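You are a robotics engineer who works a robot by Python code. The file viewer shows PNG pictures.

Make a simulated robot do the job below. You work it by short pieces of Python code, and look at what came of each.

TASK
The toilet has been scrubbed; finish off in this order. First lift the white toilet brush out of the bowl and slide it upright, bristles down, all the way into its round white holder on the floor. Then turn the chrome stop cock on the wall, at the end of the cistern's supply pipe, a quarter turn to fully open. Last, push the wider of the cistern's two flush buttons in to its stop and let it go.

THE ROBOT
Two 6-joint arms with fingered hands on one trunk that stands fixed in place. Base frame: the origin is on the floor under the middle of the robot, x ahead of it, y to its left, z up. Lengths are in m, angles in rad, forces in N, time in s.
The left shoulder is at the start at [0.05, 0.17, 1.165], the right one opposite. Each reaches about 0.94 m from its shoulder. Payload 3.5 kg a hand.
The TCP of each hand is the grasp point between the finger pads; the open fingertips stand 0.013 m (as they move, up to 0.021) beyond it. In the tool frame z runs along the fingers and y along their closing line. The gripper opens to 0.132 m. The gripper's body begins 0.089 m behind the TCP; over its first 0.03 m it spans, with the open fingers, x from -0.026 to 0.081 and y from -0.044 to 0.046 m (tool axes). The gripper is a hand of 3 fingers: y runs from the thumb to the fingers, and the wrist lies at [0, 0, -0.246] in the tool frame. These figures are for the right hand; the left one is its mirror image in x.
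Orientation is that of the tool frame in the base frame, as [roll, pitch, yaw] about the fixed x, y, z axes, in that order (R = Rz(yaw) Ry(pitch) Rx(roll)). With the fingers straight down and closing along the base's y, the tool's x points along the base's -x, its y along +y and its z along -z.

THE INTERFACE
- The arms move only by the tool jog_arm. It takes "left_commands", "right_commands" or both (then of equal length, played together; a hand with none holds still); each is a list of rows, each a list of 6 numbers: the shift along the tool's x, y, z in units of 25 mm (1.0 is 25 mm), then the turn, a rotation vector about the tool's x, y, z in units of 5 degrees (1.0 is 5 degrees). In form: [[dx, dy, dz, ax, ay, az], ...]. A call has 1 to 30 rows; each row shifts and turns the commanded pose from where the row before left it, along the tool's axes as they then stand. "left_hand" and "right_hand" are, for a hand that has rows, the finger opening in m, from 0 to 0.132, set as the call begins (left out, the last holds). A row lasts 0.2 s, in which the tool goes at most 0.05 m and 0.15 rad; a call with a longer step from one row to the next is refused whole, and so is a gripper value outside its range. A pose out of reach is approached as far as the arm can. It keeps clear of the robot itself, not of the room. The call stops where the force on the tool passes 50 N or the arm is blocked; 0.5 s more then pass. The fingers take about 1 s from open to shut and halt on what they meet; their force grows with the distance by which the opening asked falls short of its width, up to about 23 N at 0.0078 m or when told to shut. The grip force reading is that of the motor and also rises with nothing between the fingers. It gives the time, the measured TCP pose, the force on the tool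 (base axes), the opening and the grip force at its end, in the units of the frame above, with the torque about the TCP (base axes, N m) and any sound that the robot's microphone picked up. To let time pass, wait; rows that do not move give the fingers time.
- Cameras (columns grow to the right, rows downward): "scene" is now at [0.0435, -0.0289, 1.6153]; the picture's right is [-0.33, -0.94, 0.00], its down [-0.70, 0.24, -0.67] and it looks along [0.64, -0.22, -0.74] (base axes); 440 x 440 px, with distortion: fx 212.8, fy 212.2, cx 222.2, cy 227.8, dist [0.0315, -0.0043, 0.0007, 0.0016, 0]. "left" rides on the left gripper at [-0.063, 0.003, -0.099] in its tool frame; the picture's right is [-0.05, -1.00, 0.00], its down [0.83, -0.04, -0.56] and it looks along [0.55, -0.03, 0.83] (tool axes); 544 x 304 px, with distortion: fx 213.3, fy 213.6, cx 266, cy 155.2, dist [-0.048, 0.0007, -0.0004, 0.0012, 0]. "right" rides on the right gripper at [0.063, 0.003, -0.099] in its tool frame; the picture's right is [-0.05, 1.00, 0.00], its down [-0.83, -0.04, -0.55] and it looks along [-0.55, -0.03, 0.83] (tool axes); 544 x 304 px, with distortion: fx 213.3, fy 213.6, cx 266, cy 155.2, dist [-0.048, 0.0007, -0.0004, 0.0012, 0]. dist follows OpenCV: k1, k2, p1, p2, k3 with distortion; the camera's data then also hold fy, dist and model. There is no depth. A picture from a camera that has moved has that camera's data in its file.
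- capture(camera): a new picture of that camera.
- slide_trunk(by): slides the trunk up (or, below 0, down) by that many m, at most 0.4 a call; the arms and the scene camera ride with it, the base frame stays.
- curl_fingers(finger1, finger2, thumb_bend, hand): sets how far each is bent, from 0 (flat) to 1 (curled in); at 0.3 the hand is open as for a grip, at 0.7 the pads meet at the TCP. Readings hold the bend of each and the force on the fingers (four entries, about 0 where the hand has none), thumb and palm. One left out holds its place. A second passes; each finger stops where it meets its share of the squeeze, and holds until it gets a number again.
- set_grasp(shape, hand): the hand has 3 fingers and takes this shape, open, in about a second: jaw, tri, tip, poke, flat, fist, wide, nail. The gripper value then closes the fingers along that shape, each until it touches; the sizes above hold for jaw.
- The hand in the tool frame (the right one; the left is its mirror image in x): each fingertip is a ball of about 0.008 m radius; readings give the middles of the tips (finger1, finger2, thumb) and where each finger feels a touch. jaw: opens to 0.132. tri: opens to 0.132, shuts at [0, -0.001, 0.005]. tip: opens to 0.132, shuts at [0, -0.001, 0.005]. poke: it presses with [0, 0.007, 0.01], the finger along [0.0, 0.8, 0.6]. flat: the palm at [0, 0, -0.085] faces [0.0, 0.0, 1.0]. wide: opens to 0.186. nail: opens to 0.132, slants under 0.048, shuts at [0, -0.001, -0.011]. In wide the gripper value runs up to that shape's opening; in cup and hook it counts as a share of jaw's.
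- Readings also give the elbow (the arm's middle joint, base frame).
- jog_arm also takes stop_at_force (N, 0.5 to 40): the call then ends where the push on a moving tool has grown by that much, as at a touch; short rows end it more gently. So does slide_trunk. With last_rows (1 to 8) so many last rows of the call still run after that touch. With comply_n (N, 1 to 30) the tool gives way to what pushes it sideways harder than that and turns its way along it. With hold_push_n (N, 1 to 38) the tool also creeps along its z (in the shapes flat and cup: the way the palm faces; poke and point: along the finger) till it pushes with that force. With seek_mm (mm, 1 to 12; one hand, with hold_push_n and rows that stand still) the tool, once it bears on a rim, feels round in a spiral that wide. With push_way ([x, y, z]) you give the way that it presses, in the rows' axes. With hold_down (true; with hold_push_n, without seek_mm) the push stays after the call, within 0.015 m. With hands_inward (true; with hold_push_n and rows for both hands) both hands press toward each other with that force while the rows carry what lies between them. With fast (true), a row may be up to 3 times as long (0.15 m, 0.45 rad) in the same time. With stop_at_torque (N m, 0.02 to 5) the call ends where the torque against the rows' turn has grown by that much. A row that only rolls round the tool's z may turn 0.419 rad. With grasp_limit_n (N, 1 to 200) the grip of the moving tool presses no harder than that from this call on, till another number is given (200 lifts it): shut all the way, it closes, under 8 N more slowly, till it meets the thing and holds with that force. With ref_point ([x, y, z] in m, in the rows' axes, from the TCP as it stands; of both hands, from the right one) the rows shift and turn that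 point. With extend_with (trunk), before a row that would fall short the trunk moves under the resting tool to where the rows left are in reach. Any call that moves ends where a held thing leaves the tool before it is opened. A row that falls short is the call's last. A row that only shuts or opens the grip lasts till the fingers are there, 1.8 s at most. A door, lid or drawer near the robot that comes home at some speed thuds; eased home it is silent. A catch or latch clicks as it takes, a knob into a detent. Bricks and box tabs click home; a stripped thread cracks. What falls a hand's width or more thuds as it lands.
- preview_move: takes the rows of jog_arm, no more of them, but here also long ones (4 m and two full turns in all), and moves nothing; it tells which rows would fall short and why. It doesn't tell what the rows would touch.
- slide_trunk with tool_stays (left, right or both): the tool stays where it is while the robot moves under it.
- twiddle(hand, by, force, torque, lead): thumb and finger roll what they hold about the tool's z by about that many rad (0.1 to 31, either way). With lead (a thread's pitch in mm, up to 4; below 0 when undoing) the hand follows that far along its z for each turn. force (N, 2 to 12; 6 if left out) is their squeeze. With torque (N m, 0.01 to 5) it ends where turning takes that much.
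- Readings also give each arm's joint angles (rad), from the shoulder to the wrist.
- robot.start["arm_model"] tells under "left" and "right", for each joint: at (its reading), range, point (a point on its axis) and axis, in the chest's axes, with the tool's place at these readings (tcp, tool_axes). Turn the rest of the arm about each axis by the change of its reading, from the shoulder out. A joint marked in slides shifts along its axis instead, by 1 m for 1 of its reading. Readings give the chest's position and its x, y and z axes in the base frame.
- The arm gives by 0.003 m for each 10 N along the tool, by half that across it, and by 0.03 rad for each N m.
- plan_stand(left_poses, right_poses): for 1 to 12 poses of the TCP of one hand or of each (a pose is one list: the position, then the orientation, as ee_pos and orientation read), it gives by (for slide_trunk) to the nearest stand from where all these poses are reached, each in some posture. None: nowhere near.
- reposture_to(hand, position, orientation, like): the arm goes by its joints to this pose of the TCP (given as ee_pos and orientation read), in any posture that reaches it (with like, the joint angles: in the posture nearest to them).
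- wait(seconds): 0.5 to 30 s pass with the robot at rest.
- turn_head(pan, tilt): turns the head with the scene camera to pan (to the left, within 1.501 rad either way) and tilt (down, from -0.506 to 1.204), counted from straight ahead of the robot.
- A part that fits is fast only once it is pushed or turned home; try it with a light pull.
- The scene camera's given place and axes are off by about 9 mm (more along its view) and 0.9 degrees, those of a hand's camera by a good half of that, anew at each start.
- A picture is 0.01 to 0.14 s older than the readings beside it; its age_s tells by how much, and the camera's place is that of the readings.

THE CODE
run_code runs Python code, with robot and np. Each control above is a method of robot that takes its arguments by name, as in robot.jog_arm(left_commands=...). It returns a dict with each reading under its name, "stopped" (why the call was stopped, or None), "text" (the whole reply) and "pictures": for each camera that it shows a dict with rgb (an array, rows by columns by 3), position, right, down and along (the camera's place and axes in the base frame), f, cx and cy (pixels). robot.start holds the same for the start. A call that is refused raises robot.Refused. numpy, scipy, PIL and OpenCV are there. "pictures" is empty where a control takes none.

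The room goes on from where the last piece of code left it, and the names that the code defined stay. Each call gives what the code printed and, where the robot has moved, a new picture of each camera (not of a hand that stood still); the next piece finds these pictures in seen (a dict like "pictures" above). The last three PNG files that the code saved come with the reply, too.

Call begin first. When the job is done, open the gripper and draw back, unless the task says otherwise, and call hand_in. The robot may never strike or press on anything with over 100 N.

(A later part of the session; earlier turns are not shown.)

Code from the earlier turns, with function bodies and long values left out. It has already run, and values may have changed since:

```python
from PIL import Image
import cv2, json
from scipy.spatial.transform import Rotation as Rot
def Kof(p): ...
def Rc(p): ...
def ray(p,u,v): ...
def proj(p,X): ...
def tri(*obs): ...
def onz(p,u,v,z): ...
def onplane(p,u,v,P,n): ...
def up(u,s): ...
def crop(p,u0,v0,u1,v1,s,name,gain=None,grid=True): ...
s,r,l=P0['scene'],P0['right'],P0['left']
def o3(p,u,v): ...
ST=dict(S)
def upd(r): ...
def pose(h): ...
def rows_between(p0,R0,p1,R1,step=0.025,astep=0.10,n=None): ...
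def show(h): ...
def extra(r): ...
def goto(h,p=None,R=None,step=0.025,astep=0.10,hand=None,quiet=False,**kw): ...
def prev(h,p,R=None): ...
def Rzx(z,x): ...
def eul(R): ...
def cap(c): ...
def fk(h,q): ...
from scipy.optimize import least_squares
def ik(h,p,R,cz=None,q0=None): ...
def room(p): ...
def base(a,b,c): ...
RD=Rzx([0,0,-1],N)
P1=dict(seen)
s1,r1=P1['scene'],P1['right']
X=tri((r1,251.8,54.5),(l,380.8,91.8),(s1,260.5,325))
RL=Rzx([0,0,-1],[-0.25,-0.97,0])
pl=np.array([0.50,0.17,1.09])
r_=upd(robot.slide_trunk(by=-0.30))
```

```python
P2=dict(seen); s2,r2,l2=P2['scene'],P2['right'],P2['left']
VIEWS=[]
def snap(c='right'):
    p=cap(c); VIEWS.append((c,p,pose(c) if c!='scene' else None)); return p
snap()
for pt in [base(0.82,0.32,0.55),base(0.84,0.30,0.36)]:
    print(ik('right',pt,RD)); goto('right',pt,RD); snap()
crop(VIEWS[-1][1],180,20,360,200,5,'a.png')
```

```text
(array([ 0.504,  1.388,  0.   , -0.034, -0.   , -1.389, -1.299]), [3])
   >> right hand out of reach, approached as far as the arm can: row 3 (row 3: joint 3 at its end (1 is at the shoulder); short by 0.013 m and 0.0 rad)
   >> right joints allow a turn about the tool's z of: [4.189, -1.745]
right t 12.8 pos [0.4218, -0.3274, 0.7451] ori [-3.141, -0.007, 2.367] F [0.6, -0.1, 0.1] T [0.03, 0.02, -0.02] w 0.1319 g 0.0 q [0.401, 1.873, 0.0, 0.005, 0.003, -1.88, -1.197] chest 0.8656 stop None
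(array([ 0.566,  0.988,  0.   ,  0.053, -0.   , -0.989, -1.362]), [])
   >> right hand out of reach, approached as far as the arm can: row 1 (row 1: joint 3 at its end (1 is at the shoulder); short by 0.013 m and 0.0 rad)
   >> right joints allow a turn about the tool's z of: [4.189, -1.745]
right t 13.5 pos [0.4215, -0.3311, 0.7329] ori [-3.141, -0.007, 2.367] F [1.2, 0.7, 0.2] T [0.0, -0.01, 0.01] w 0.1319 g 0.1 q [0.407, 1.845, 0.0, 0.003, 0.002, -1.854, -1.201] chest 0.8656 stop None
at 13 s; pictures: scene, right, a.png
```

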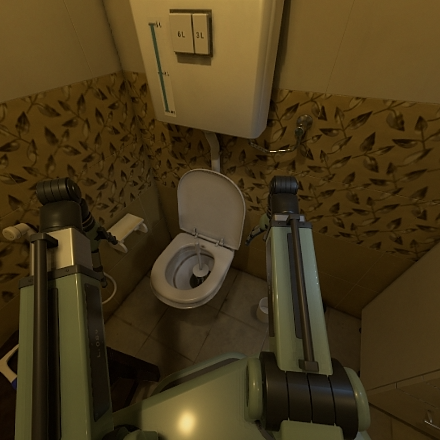

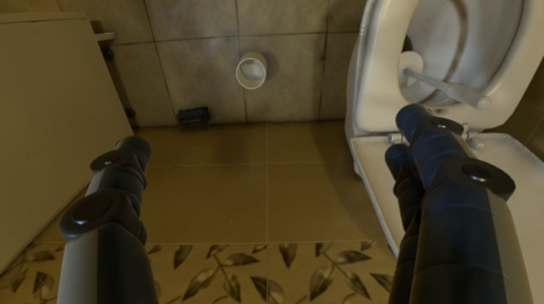

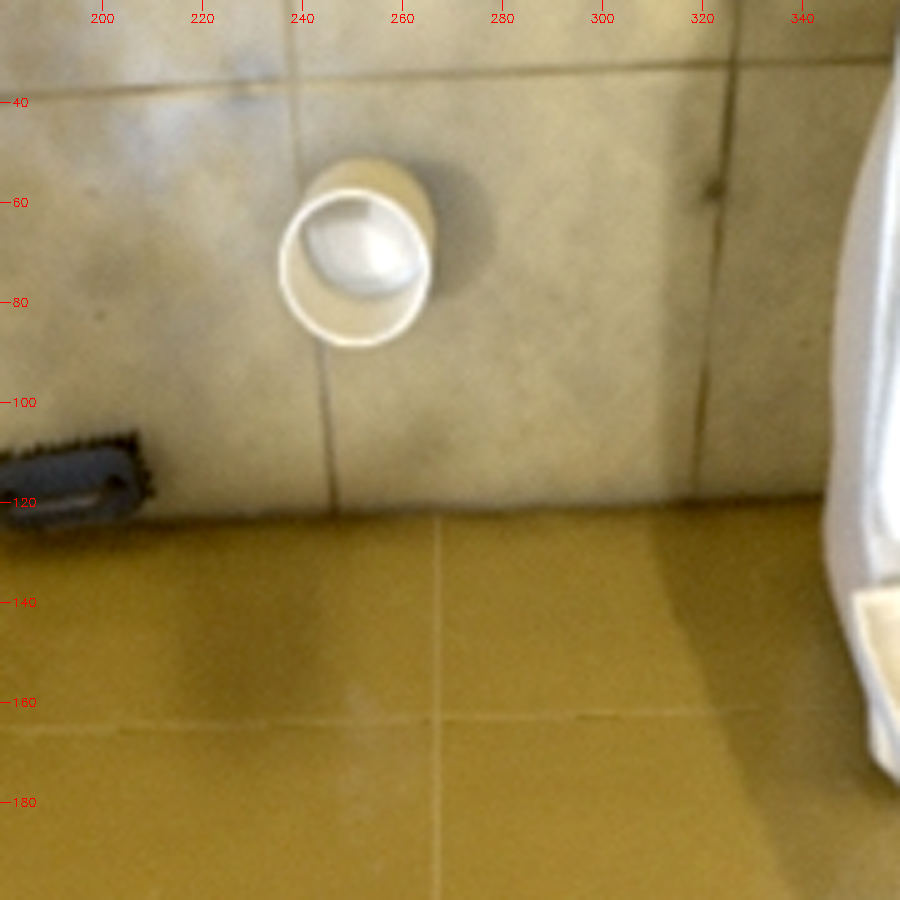

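```python
def path_ok(h,p1,R1,n=10):
    p0,R0=pose(h);rv=Rot.from_matrix(R0.T@R1).as_rotvec();q=ST[h+'_joint angles'];ok=True
    for i in range(1,n+1):
        q,bad=ik(h,p0+(np.array(p1)-p0)*i/n,R0@Rot.from_rotvec(rv*i/n).as_matrix(),q0=q)
        if bad: print('bad',i,q,bad);ok=False
    return ok
for pt in [base(0.82,0.23,0.72),base(0.82,0.23,0.50),base(0.83,0.25,0.33)]:
    if not path_ok('right',pt,RD): break
    goto('right',pt,RD); snap()
crop(VIEWS[-1][1],180,0,360,180,5,'a.png')
```

```text
>> right joints allow a turn about the tool's z of: [4.363, -1.571]
right t 14.8 pos [0.4466, -0.4146, 0.7192] ori [-3.138, -0.002, 2.367] F [0.2, -0.2, -0.3] T [-0.01, -0.03, -0.01] w 0.1319 g 0.2 q [0.552, 1.782, 0.0, 0.058, -0.002, -1.785, -1.349] chest 0.8656 stop None
   >> right joints allow a turn about the tool's z of: [4.363, -1.571]
right t 17.1 pos [0.447, -0.4177, 0.4992] ori [-3.137, 0.0, 2.367] F [-0.1, 0.5, 1.0] T [-0.02, 0.02, 0.04] w 0.1319 g 0.0 q [0.555, 1.321, 0.0, 0.063, -0.003, -1.323, -1.351] chest 0.8656 stop None
   >> right joints allow a turn about the tool's z of: [4.363, -1.571]
right t 19.1 pos [0.4248, -0.4089, 0.3283] ori [3.136, -0.005, 2.367] F [0.2, -0.2, 0.7] T [-0.01, -0.02, 0.03] w 0.1319 g 0.0 q [0.569, 0.993, 0.0, 0.112, 0.007, -0.998, -1.368] chest 0.8656 stop None
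at 19 s; pictures: scene, right, a.png
```

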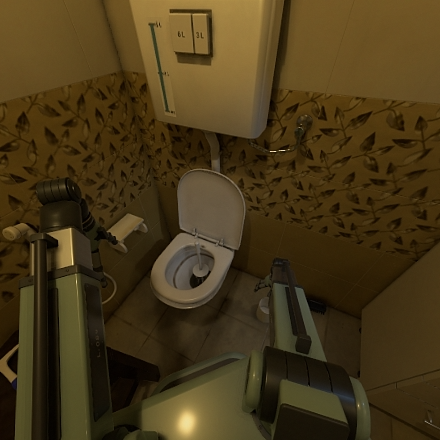

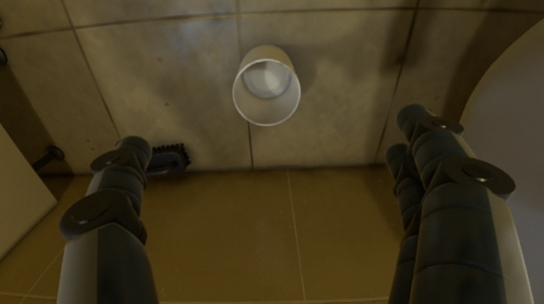

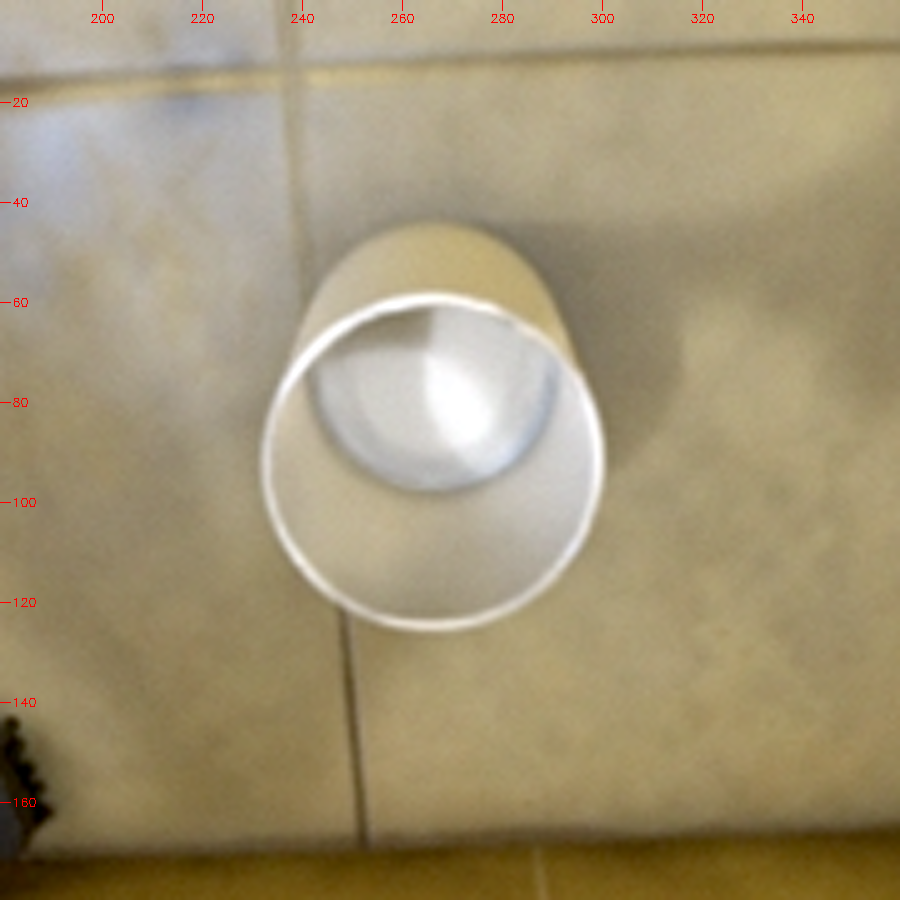

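```python
def roll(R,deg): return R@Rot.from_euler('z',deg,degrees=True).as_matrix()
for pt,R in [(base(0.87,0.23,0.33),roll(RD,90)),(base(0.84,0.19,0.33),roll(RD,180))]:
    if not path_ok('right',pt,R): break
    goto('right',pt,R,astep=0.14); snap()
Image.fromarray(np.vstack([v[1]['rgb'] for v in VIEWS[-2:]])).resize((1088,1216),Image.LANCZOS).save('a.png')
```

```text
>> right joints allow a turn about the tool's z of: [2.793, -3.142]
right t 22.1 pos [0.4136, -0.4519, 0.331] ori [-3.141, 0.0, 0.793] F [-0.4, -0.2, -1.0] T [0.01, -0.01, 0.02] w 0.1319 g 0.2 q [0.66, 1.012, 0.0, 0.122, 0.0, -1.012, 0.117] chest 0.8656 stop None
   >> right joints allow a turn about the tool's z of: [1.222, -4.712]
right t 25.1 pos [0.4607, -0.4592, 0.3312] ori [-3.14, -0.005, -0.778] F [0.6, -0.5, 0.1] T [-0.01, 0.0, -0.02] w 0.1319 g 0.1 q [0.613, 1.049, 0.0, 0.159, 0.0, -1.045, 1.737] chest 0.8656 stop None
at 25 s; pictures: scene, right, a.png
```

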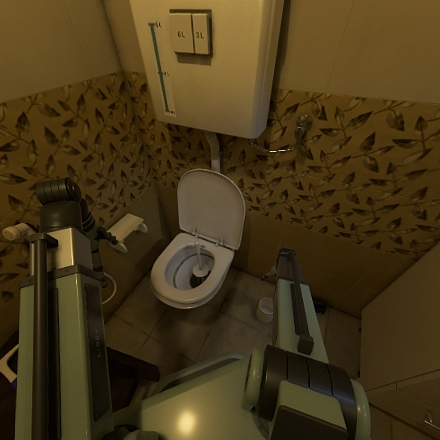

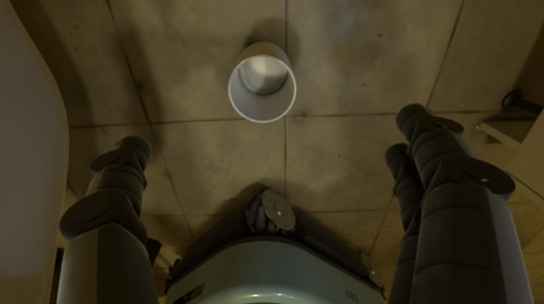

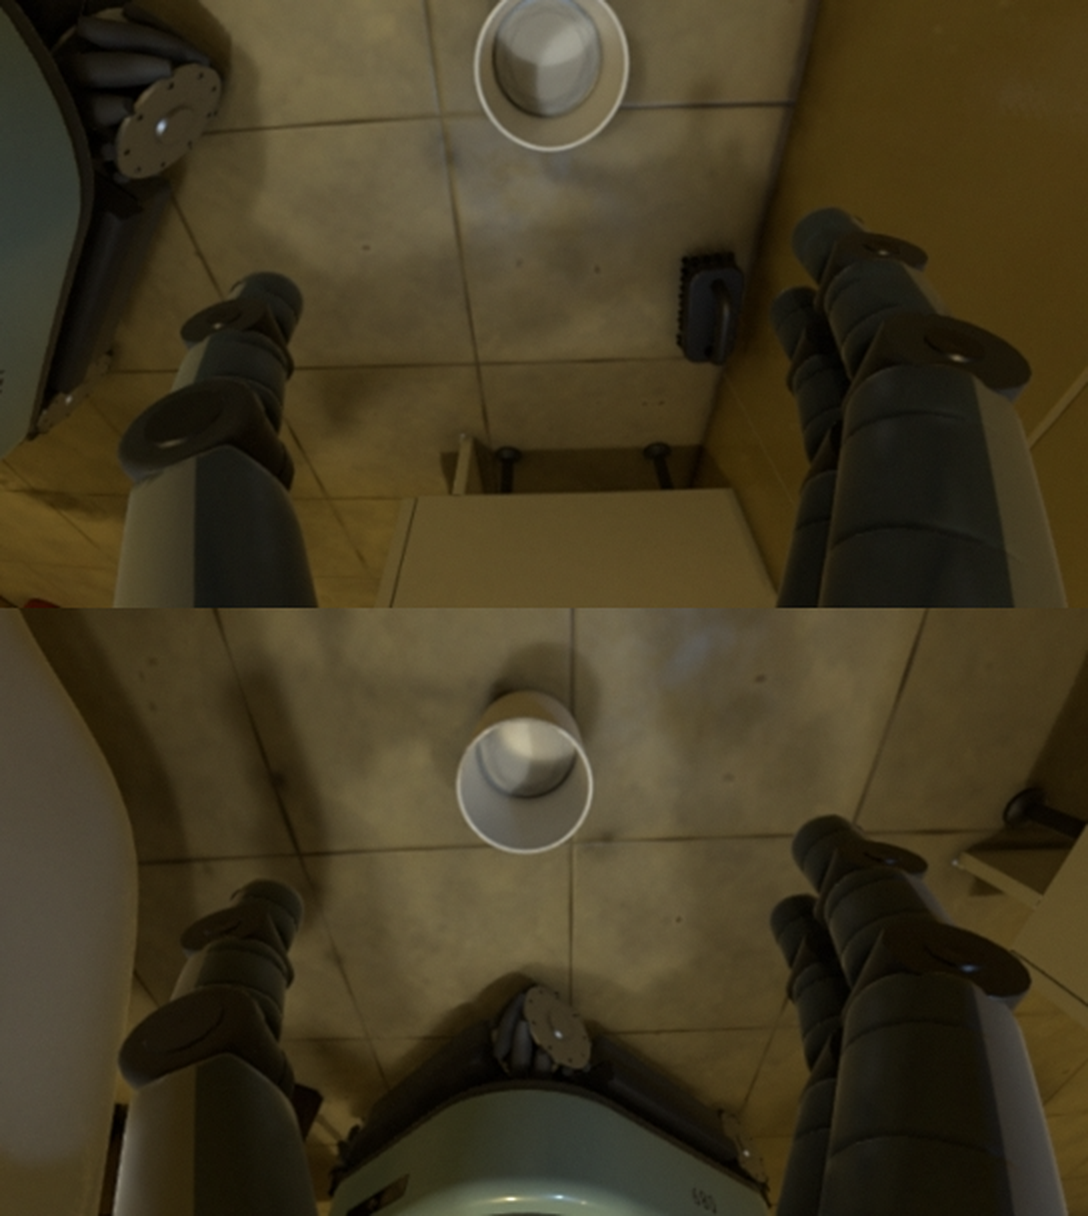

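```python
from scipy.ndimage import map_coordinates, gaussian_filter
def corr(p,x):
    q=dict(p);R=Rc(p);R2=R@Rot.from_rotvec(x[3:6]).as_matrix()
    q['position']=np.array(p['position'])+R@x[:3];q['right'],q['down'],q['along']=R2.T;return q
def circ(c,rad,n=48):
    t=np.linspace(0,2*np.pi,n,endpoint=False);return np.array(c)+rad*np.c_[np.cos(t),np.sin(t),0*t]
def ridge(p,uv,w):
    g=gaussian_filter(p['rgb'][...,2].astype(float)+p['rgb'][...,1],0.6);c=uv.mean(0);out=[]
    for q in uv:
        d=(q-c)/np.linalg.norm(q-c);ts=np.arange(-w,w+.01,0.1);pts=q+ts[:,None]*d
        if pts[:,1].min()<3: continue
        f=lambda P:map_coordinates(g,[P[:,1],P[:,0]],order=3,mode='nearest')
        v=2*f(pts)-f(pts+2*d)-f(pts-2*d);i=v.argmax()
        if 0<i<len(ts)-1: out.append(pts[i])
    return np.array(out)
RV=[v[1] for v in VIEWS]
x=np.r_[np.zeros(6),0.44,-0.44,0.125,0.047]
def rimres(x,data):
    res=[]
    for p,pts in data:
        q=corr(p,x[:6]);P=np.array([onz(q,u,v,x[8]) for u,v in pts])
        res.append((np.linalg.norm(P[:,:2]-x[6:8],axis=1)-x[9])*213/np.linalg.norm(q['position']-x[6:9])/np.sqrt(len(pts)/4))
    return np.r_[np.concatenate(res)/0.5,x[:3]/0.003,x[3:6]/0.005]
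X=tri((RV[-1],262,88.5),(RV[-3],266.3,92),(RV[2],250.5,73));print(X);x[6:9]=X[0]
for w in (6,3,2):
    data=[(p,ridge(p,proj(corr(p,x[:6]),circ(x[6:9],x[9])),w)) for p in RV]
    sol=least_squares(rimres,x,args=(data,),loss='soft_l1',f_scale=0.3,x_scale=0.005);x=sol.x;print(x,sol.cost)
print(np.sqrt(np.diag(np.linalg.inv(sol.jac.T@sol.jac))))
ims=[]
for p,pts in data:
    uv=proj(corr(p,x[:6]),circ(x[6:9],x[9]));c=uv.mean(0).astype(int);u0=c[0]-45;v0=max(0,c[1]-45)
    im=crop(p,u0,v0,u0+90,v0+90,4,'t.png',grid=False)
    for q in uv: cv2.circle(im,(int((q[0]-u0+.5)*4),int((q[1]-v0+.5)*4)),1,(255,0,0),-1)
    for q in proj(corr(p,x[:6]),circ([x[6],x[7],0],x[9])): cv2.circle(im,(int((q[0]-u0+.5)*4),int((q[1]-v0+.5)*4)),1,(0,0,255),-1)
    ims.append(im)
Image.fromarray(np.vstack([np.hstack(ims[:4]),np.hstack(ims[4:8])])).save('a.png')
```

```text
(array([ 0.4464, -0.4328,  0.1134]), [0.0018, 0.0009, 0.001])
[-0.      0.006   0.0009  0.0015 -0.0033 -0.0032  0.4457 -0.4331  0.1463
  0.0444] 8.103018684740933
[-0.      0.0061  0.0009  0.0015 -0.0035 -0.0029  0.4457 -0.4331  0.1465
  0.0444] 7.8760435642023285
[-0.      0.0061  0.0009  0.0016 -0.0034 -0.003   0.4457 -0.4331  0.1464
  0.0444] 7.868300923375251
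[0.0008 0.0037 0.0051 0.0022 0.004  0.0073 0.0004 0.0004 0.0072 0.0004]
at 25 s; pictures: t.png, a.png
```

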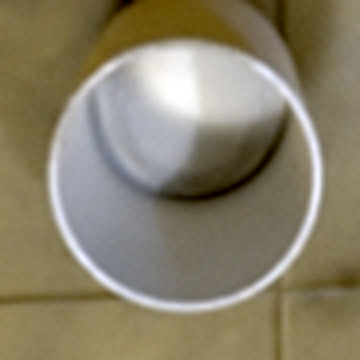

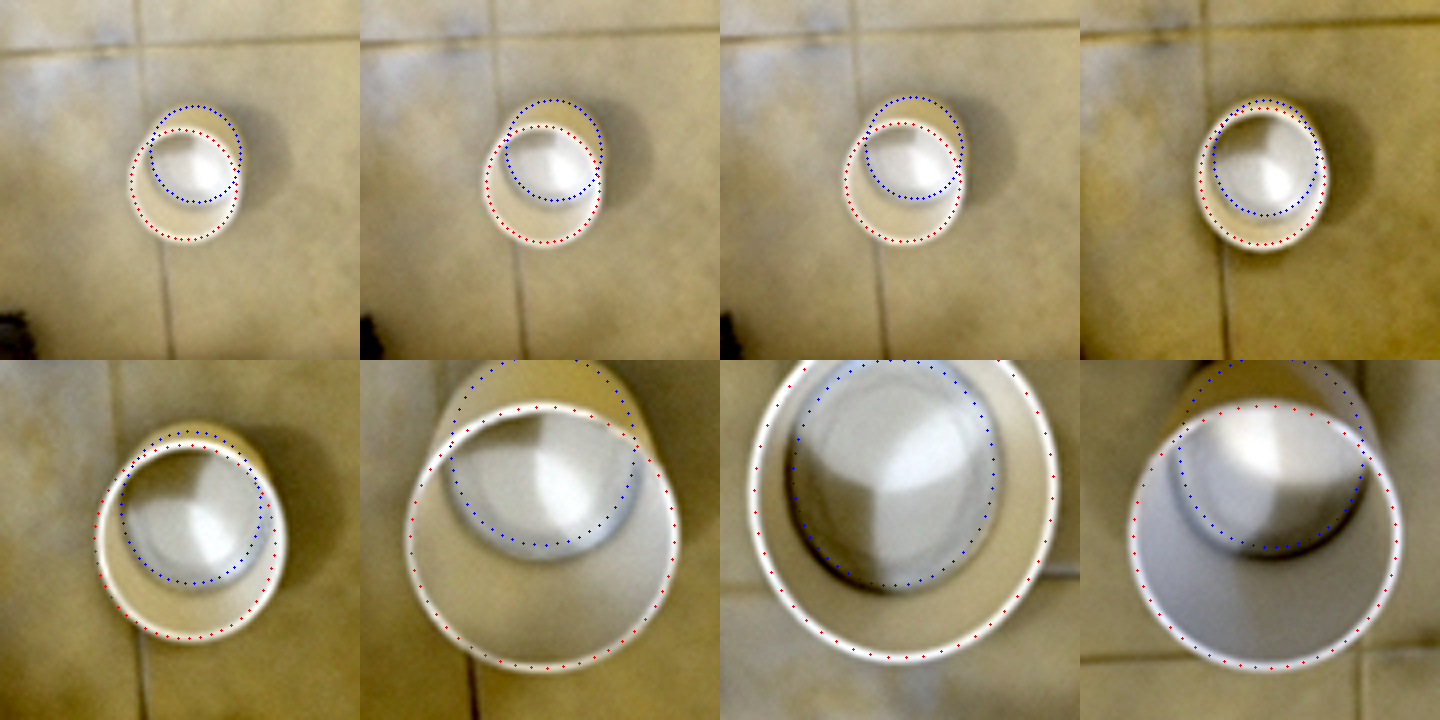

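```python
def rimres2(x,data):
    res=[]
    for i,(p,pts) in enumerate(data):
        q=corr(p,x[:6]+np.r_[0,0,0,x[10+3*i:13+3*i]]);P=np.array([onz(q,u,v,x[8]) for u,v in pts[::2]])
        res.append((np.linalg.norm(P[:,:2]-x[6:8],axis=1)-x[9])*213/np.linalg.norm(q['position']-x[6:9])/np.sqrt(len(pts)/16))
    return np.r_[np.concatenate(res)/0.2,x[:3]/0.003,x[3:6]/0.005,x[10:]/0.004]
x2=np.r_[x,np.zeros(24)]
for w in (4,2):
    data=[(p,ridge(p,proj(corr(p,x2[:6]+np.r_[0,0,0,x2[10+3*i:13+3*i]]),circ(x2[6:9],x2[9])),w)) for i,p in enumerate(RV)]
    sol=least_squares(rimres2,x2,args=(data,),x_scale=0.005);x2=sol.x;print(x2[:10],sol.cost)
print(x2[10:].reshape(-1,3));print(np.sqrt(np.diag(np.linalg.inv(sol.jac.T@sol.jac)))[:10])
for c,p,(tp,tR) in VIEWS: print(tR.T@(p['position']-tp), Rot.from_matrix((tR.T@Rc(p))).as_rotvec(), p['age_s'])
```

```text
[-0.0008  0.0039  0.0026 -0.0017 -0.0025 -0.001   0.4457 -0.4325  0.1477
  0.044 ] 22.39828376512922
[-0.0008  0.0039  0.0026 -0.0016 -0.0025 -0.0011  0.4457 -0.4326  0.1478
  0.044 ] 23.24721330310601
[[ 0.001  -0.0006 -0.0002]
 [ 0.0015  0.0011  0.0005]
 [ 0.0006 -0.0005 -0.0002]
 [ 0.0032  0.0005  0.0003]
 [-0.0005 -0.0051 -0.0024]
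 [-0.0021  0.003   0.0011]
 [-0.      0.0008  0.0004]
 [-0.0048 -0.0007 -0.0001]]
[0.0012 0.0019 0.0026 0.0027 0.0033 0.0045 0.0006 0.0006 0.0033 0.0002]
[ 0.0621  0.0034 -0.1   ] [-0.454  -0.4769  1.5721] 0.027
[ 0.0618  0.0033 -0.0991] [-0.4506 -0.4766  1.5714] 0.031
[ 0.0615  0.0055 -0.1003] [-0.4487 -0.4748  1.5737] 0.048
[ 0.0617  0.0026 -0.0997] [-0.4542 -0.4759  1.5709] 0.048
[ 0.0625  0.0049 -0.0995] [-0.4523 -0.4726  1.5731] 0.032
[ 0.0632  0.0029 -0.0998] [-0.4503 -0.4772  1.5716] 0.032
[ 0.0626  0.0018 -0.1003] [-0.4518 -0.4777  1.5691] 0.033
[ 0.063   0.004  -0.0995] [-0.4541 -0.4775  1.5732] 0.033
at 25 s; pictures: none, as the robot has not moved
```

```python
def fitc(P):
    A=np.c_[2*P[:,:2],np.ones(len(P))];c=np.linalg.lstsq(A,(P[:,:2]**2).sum(1),rcond=None)[0];rr=np.sqrt(c[2]+c[0]**2+c[1]**2)
    return np.r_[c[:2],rr,np.std(np.linalg.norm(P[:,:2]-c[:2],axis=1))]
for z in (0.11,0.13,0.15):
    print(z)
    for p,pts in data: print('  ',len(pts),p['position'][2],fitc(np.array([onz(p,u,v,z) for u,v in pts])))
ims=[]
for p,pts in data:
    c=pts.mean(0).astype(int);u0=c[0]-45;v0=max(0,c[1]-45)
    im=crop(p,u0,v0,u0+90,v0+90,4,'a.png',grid=False)
    for q in pts: cv2.circle(im,(int((q[0]-u0+.5)*4),int((q[1]-v0+.5)*4)),1,(255,0,0),-1)
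    ims.append(im)
Image.fromarray(np.vstack([np.hstack(ims[:4]),np.hstack(ims[4:8])])).save('a.png')
```

```text
0.11
   48 0.9003 [ 0.4475 -0.4342  0.0459  0.0005]
   48 0.8446 [ 0.4474 -0.4357  0.0463  0.0005]
   48 0.8336 [ 0.4478 -0.4343  0.0464  0.0005]
   48 0.819 [ 0.4472 -0.4318  0.0464  0.0004]
   48 0.5987 [ 0.4486 -0.4299  0.0477  0.0002]
   48 0.4284 [ 0.4504 -0.4365  0.0498  0.0002]
   36 0.4313 [ 0.4493 -0.4329  0.0499  0.0001]
   48 0.431 [ 0.4417 -0.4299  0.0497  0.0004]
0.13
   48 0.9003 [ 0.446  -0.4301  0.0447  0.0005]
   48 0.8446 [ 0.4456 -0.4315  0.0451  0.0005]
   48 0.8336 [ 0.446  -0.4302  0.0452  0.0005]
   48 0.819 [ 0.446  -0.43    0.0451  0.0004]
   48 0.5987 [ 0.4469 -0.4274  0.0458  0.0001]
   48 0.4284 [ 0.446  -0.4319  0.0467  0.0001]
   36 0.4313 [ 0.4499 -0.4314  0.0468  0.0001]
   48 0.431 [ 0.4455 -0.4346  0.0466  0.0004]
0.15
   48 0.9003 [ 0.4445 -0.426   0.0436  0.0004]
   48 0.8446 [ 0.4437 -0.4273  0.0438  0.0005]
   48 0.8336 [ 0.4441 -0.426   0.0439  0.0004]
   48 0.819 [ 0.4448 -0.4282  0.0438  0.0004]
   48 0.5987 [ 0.4451 -0.425   0.0438  0.0001]
   48 0.4284 [ 0.4417 -0.4273  0.0436  0.0001]
   36 0.4313 [ 0.4505 -0.4299  0.0437  0.0001]
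   48 0.431 [ 0.4493 -0.4394  0.0435  0.0004]
at 25 s; pictures: a.png
```

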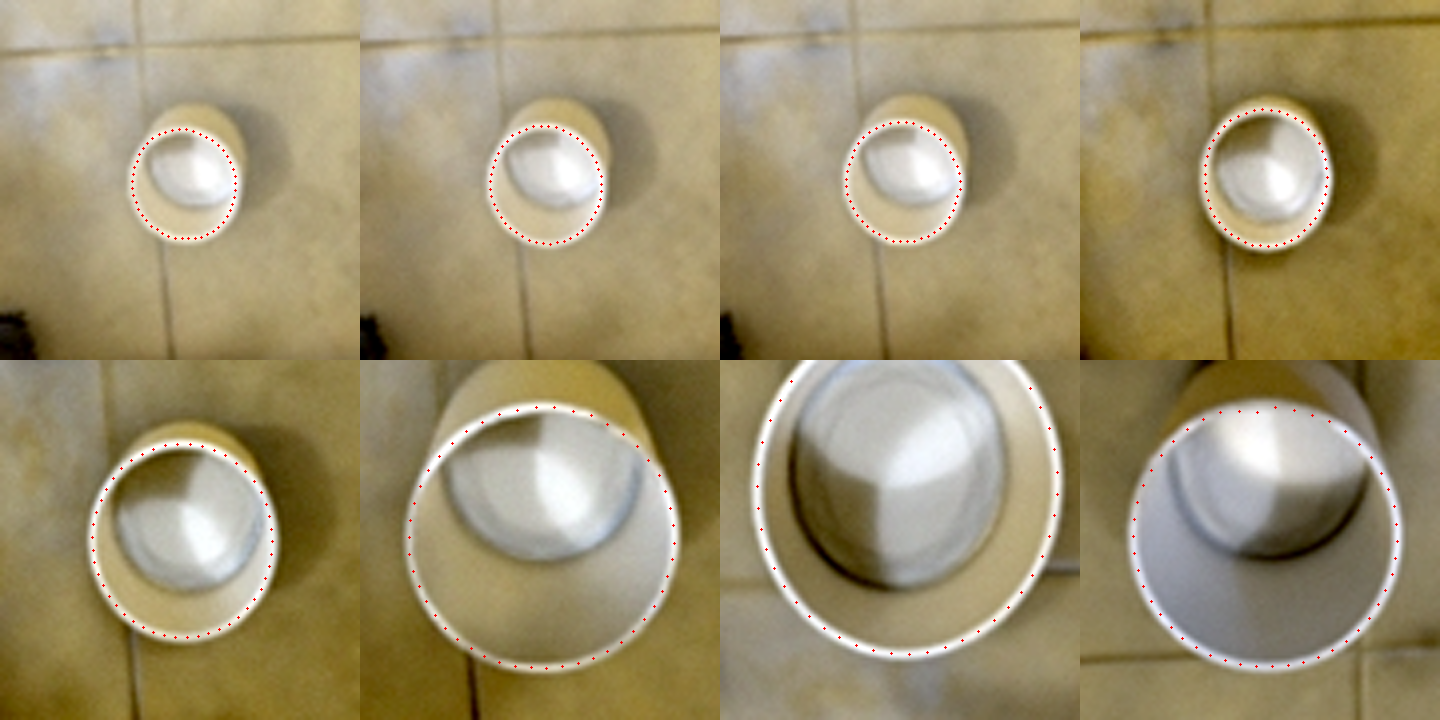

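```python
HC=np.array([0.446,-0.433,0.135])
for pt,R in [(base(0.82,0.23,0.66),RD),(base(0.52,0.32,0.68),RD)]:
    if not path_ok('right',pt,R): break
    goto('right',pt,R,astep=0.14)
B1=snap(); 
pt=base(0.42,0.33,0.62)
if path_ok('right',pt,RD): goto('right',pt,RD); B2=snap()
crop(B1,200,0,420,220,4,'a.png');crop(B2,160,0,380,220,4,'b.png')
```

```text
bad 4 [ 0.59   1.258 -0.     0.092 -0.002 -1.255  3.015] [6]
bad 5 [ 0.584  1.319  0.     0.08  -0.003 -1.317  3.335] [6]
bad 6 [ 0.578  1.382  0.     0.069 -0.003 -1.381  3.654] [6]
bad 7 [ 0.573  1.448  0.     0.061 -0.002 -1.447  3.974] [6]
bad 8 [ 0.567  1.516 -0.     0.055 -0.002 -1.516  4.293] [6]
bad 9 [ 0.561  1.586  0.     0.051 -0.001 -1.586  4.613] [6]
bad 10 [ 0.555  1.656 -0.     0.049 -0.    -1.656  4.932] [6]
bad 4 [ 0.258  1.24   0.     0.114 -0.003 -1.238  3.347] [6]
bad 5 [ 0.174  1.298  0.     0.116 -0.003 -1.296  3.745] [6]
bad 6 [ 0.093  1.356  0.     0.123 -0.003 -1.356  4.139] [6]
bad 7 [ 0.018  1.414 -0.     0.134 -0.002 -1.414  4.529] [6]
bad 8 [-0.053  1.469  0.     0.151 -0.002 -1.47   4.913] [6]
bad 9 [-0.118  1.522 -0.     0.171 -0.001 -1.522  5.292] [6]
bad 10 [-0.178  1.57  -0.     0.195  0.    -1.571  5.666] [6]
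Traceback (most recent call last):
  File "code14", line 9, in <module>
    crop(B1,200,0,420,220,4,'a.png');crop(B2,160,0,380,220,4,'b.png')
                                          ^^
NameError: name 'B2' is not defined
at 25 s; pictures: a.png
```

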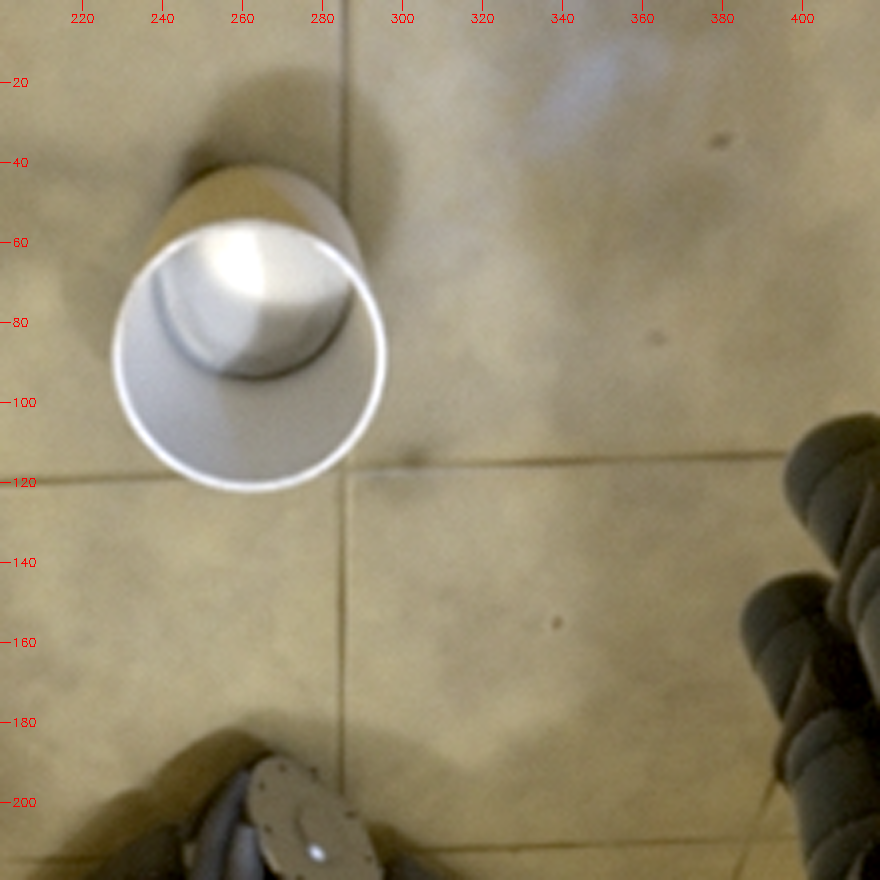

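```python
def seq(h,lst,**kw):
    for pt,R in lst:
        if not path_ok(h,pt,R): raise RuntimeError('path')
        r=goto(h,pt,R,**kw)
        if r['stopped']: raise RuntimeError('stopped')
seq('right',[(base(0.83,0.22,0.48),roll(RD,90)),(base(0.82,0.23,0.68),RD),(base(0.52,0.32,0.68),RD)],astep=0.14)
B1=snap(); 
seq('right',[(base(0.42,0.33,0.62),RD)]); B2=snap()
crop(B1,200,0,420,220,4,'a.png');crop(B2,160,0,380,220,4,'b.png')
```

```text
>> right joints allow a turn about the tool's z of: [2.793, -3.142]
right t 28.1 pos [0.4476, -0.4306, 0.4807] ori [3.14, -0.004, 0.792] F [-0.2, 0.0, 0.0] T [-0.01, 0.01, -0.02] w 0.1319 g 0.0 q [0.581, 1.286, 0.0, 0.075, 0.002, -1.285, 0.195] chest 0.8656 stop None
   >> right joints allow a turn about the tool's z of: [4.363, -1.571]
right t 31.2 pos [0.4477, -0.4159, 0.6787] ori [-3.138, 0.003, 2.368] F [-0.4, 1.0, -0.1] T [0.0, 0.01, -0.03] w 0.1319 g 0.0 q [0.55, 1.7, 0.0, 0.051, -0.005, -1.698, -1.349] chest 0.8656 stop None
   >> right joints allow a turn about the tool's z of: [3.665, -2.269]
right t 34.4 pos [0.5911, -0.1378, 0.68] ori [-3.14, 0.001, 2.367] F [0.4, -0.1, 0.7] T [0.02, 0.02, 0.01] w 0.1319 g 0.0 q [-0.059, 1.684, 0.0, 0.126, 0.0, -1.684, -0.737] chest 0.8656 stop None
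   >> right joints allow a turn about the tool's z of: [3.491, -2.269]
right t 35.9 pos [0.6557, -0.06, 0.6185] ori [-3.14, 0.001, 2.367] F [0.0, 0.1, 0.7] T [0.0, 0.0, 0.02] w 0.1319 g 0.1 q [-0.178, 1.573, 0.0, 0.197, 0.0, -1.573, -0.616] chest 0.8656 stop None
at 36 s; pictures: scene, right, a.png, b.png
```

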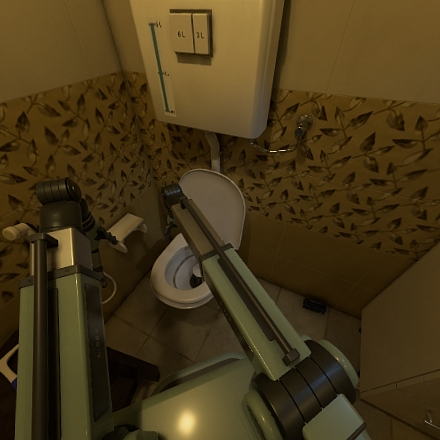

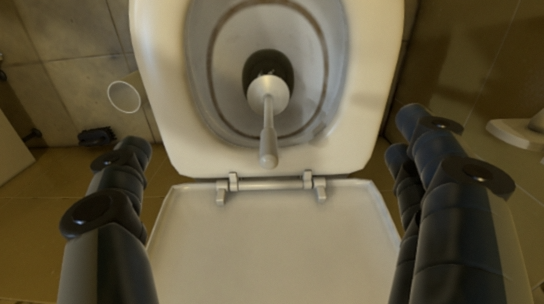

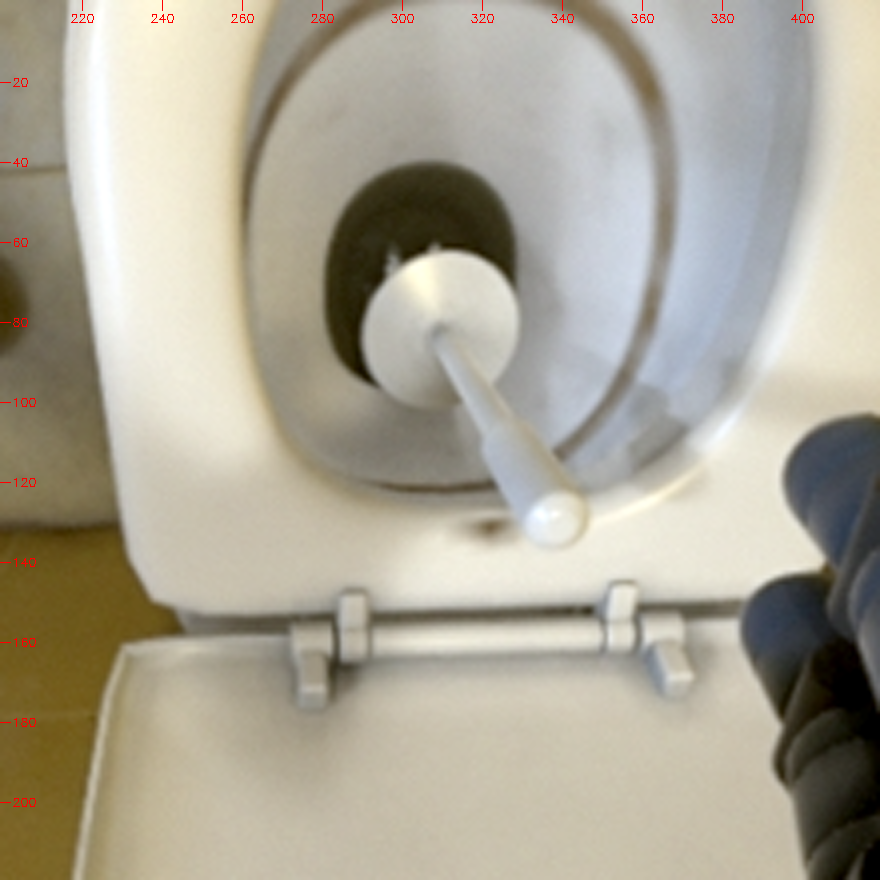

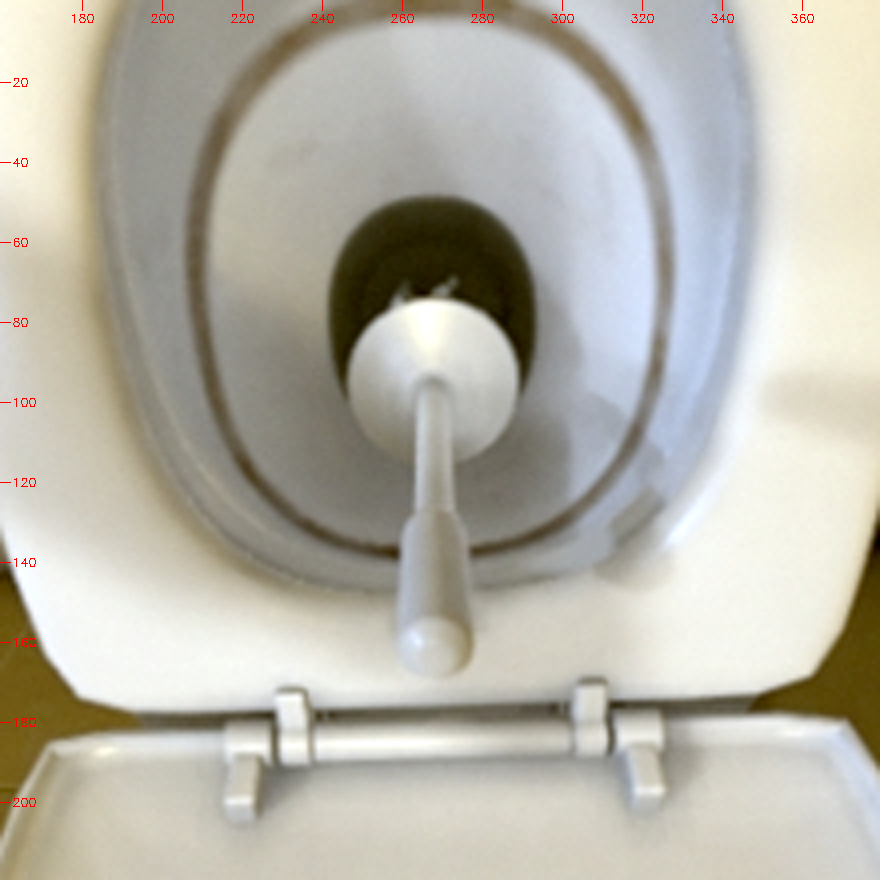

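```python
CX=np.array([-0.0005,0.003,0.001,-0.001,-0.0025,-0.001])
def C(p): return corr(p,CX)
crop(r2,370,30,470,110,10,'a.png')
for f in (lambda p:p,C):
    X=tri((f(B1),338.3,128.8),(f(B2),268.3,160.3),(f(r1),377.8,60.5),(f(r2),445.5,90),o3(f(r),846,162));print('top',X,room(X[0]))
    X=tri((f(B1),338.3,128.8),(f(B2),268.3,160.3));print('top2',X,room(X[0]))
    X=tri((f(B1),309.6,82),(f(B2),267.8,95.3),(f(r1),351,49),o3(f(r),836,128));print('disc',X,room(X[0]))
    D=X[0];print('disc dia',np.linalg.norm(onz(f(B2),246.2,95,D[2])-onz(f(B2),289.3,95,D[2])))
    X=tri((f(B1),325,109),(f(B2),268,130.5));print('grip bottom',X,room(X[0]))
    X=tri((f(B1),287.5,148),(f(B2),232,173));print('hinge',X,room(X[0]))
o,d=ray(B2,268.3,160.3);print('grip dia',np.linalg.norm(ray(B2,259,160)[1]-ray(B2,277.5,160)[1])*np.linalg.norm(o-np.array([0.714,-0.126,0.50])))
```

```text
top (array([ 0.7178, -0.1238,  0.5065]), [0.001, 0.0014, 0.0018, 0.0008, 0.0031]) [0.4211 0.2414 0.5065]
top2 (array([ 0.7189, -0.1235,  0.5037]), [0.0003, 0.0003]) [0.4201 0.2408 0.5037]
disc (array([ 0.714 , -0.1221,  0.2677]), [0.001, 0.0034, 0.0031, 0.0054]) [0.4227 0.2452 0.2677]
disc dia 0.09276352347604098
grip bottom (array([ 0.7208, -0.1251,  0.4196]), [0.0002, 0.0002]) [0.42   0.2383 0.4196]
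hinge (array([ 0.727 , -0.2245,  0.4279]), [0.0008, 0.0008]) [0.4867 0.1643 0.4279]
top (array([ 0.7205, -0.1273,  0.505 ]), [0.001, 0.0005, 0.0008, 0.0009, 0.0015]) [0.4218 0.237  0.505 ]
top2 (array([ 0.7205, -0.1269,  0.5042]), [0.0004, 0.0004]) [0.4215 0.2373 0.5042]
disc (array([ 0.717 , -0.1263,  0.2628]), [0.0009, 0.0022, 0.0027, 0.0037]) [0.4235 0.2402 0.2628]
disc dia 0.0939615610594408
grip bottom (array([ 0.7223, -0.1287,  0.4199]), [0.0001, 0.0001]) [0.4215 0.2347 0.4199]
hinge (array([ 0.7283, -0.2282,  0.4287]), [0.0009, 0.0009]) [0.4884 0.1608 0.4287]
grip dia 0.02305372144879918
at 36 s; pictures: a.png
```

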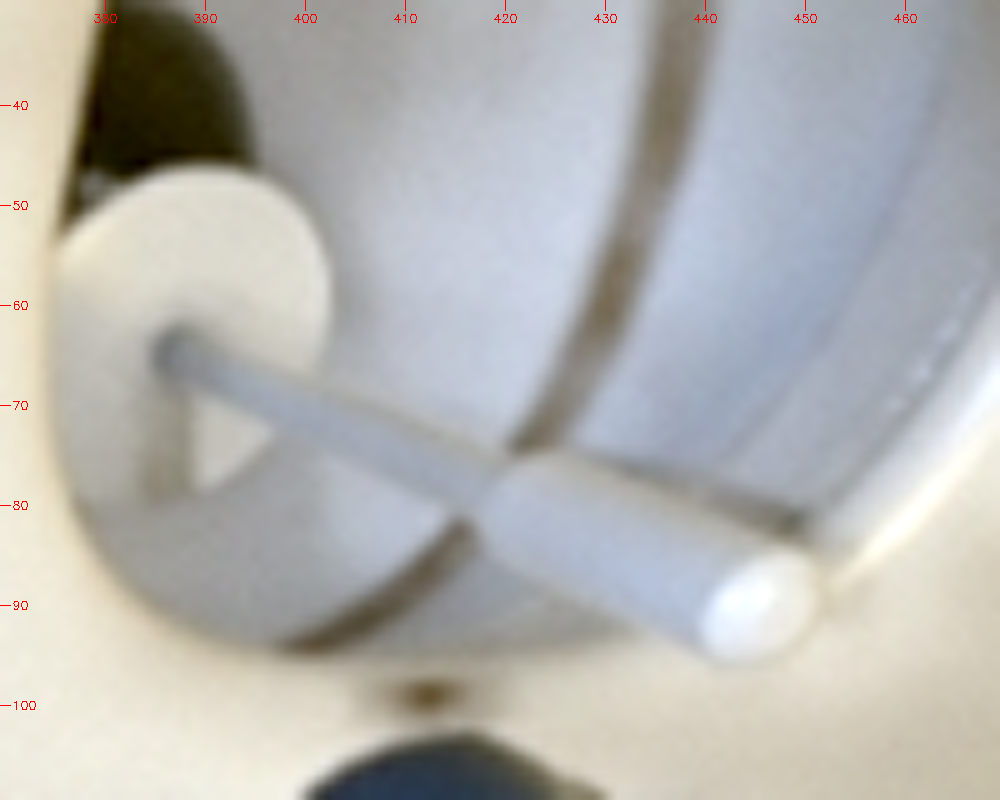

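```python
crop(s2,140,0,230,80,10,'a.png')
X=tri((s1,201.5,145.5),(s2,193.5,33));print('btn gap',X,room(X[0]))
X=tri((s1,171.5,133),(s2,152,24));print('gauge top',X,room(X[0]))
BT=np.array([0.7205,-0.127,0.505])
seq('right',[(BT+[0,0,0.06],RD)],hand=0.07); B3=snap()
crop(B3,160,20,380,240,4,'b.png')
print(ST['right_fingertips'])
```

```text
btn gap (array([ 0.7755, -0.2047,  1.2425]), [0.0006, 0.0006]) [0.4386 0.1435 1.2425]
gauge top (array([ 0.8913, -0.1168,  1.2522]), [0.0, 0.0]) [0.2947 0.1223 1.2522]
   >> right joints allow a turn about the tool's z of: [3.665, -2.269]
right t 37.6 pos [0.7209, -0.1269, 0.5639] ori [3.142, 0.0, 2.367] F [0.1, -0.7, 0.6] T [0.02, 0.02, 0.0] w 0.0693 g 0.0 q [-0.063, 1.489, 0.0, 0.255, 0.0, -1.491, -0.733] chest 0.8656 stop None
[[0.0123, 0.0402, 0.0054], [-0.0111, 0.0406, 0.0057], [0.0003, -0.0449, 0.0043]]
at 38 s; pictures: scene, right, a.png, b.png
```

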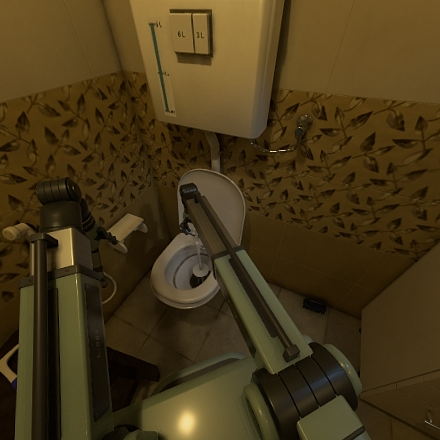

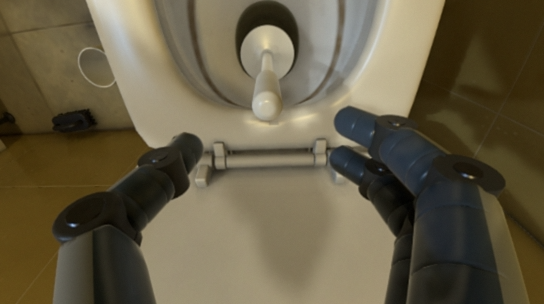

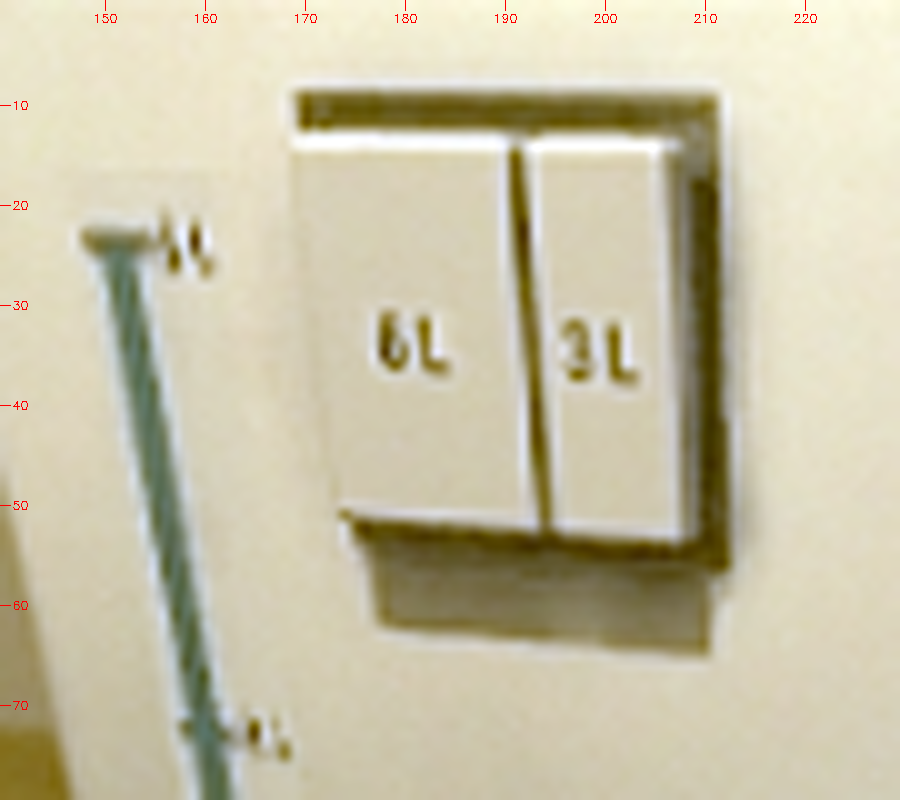

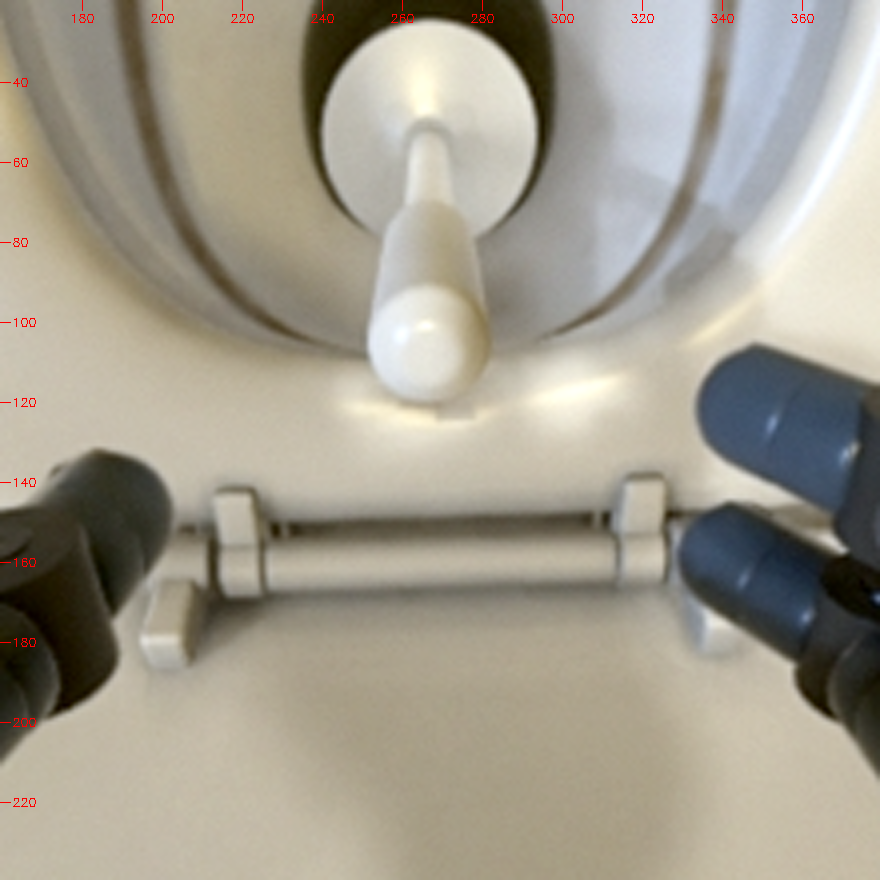

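```python
tp,tR=pose('right')
tips=np.array(ST['right_fingertips'])@tR.T+tp
print(proj(B3,tips),proj(C(B3),tips))
X=tri((C(B1),338.3,128.8),(C(B2),268.3,160.3),(C(B3),266.7,105.5));print(X, tR.T@(X[0]-tp))
X=tri((C(B1),309.6,82),(C(B2),267.8,95.3),(C(B3),266.8,53));print(X)
r_=goto('right',BT+[0,0,-0.033],RD,step=0.01,stop_at_force=5); B4=snap()
crop(B4,160,20,380,240,4,'b.png')
```

```text
[[341.2889 121.6823]
 [336.289  157.3197]
 [189.9831 148.6327]] [[343.4904 115.6013]
 [338.2662 152.1377]
 [190.8299 143.0523]]
(array([ 0.7203, -0.1273,  0.5045]), [0.0007, 0.0006, 0.001]) [ 0.0002 -0.0007  0.0594]
(array([ 0.7179, -0.1254,  0.2614]), [0.0005, 0.0011, 0.0006])
   >> right joints allow a turn about the tool's z of: [3.665, -2.269]
right t 41.8 pos [0.719, -0.1278, 0.4733] ori [3.142, 0.001, 2.367] F [0.7, -0.8, -0.7] T [-0.02, -0.02, -0.02] w 0.0703 g 0.1 q [-0.063, 1.358, 0.0, 0.267, 0.0, -1.36, -0.733] chest 0.8656 stop None
at 42 s; pictures: scene, right, b.png
```

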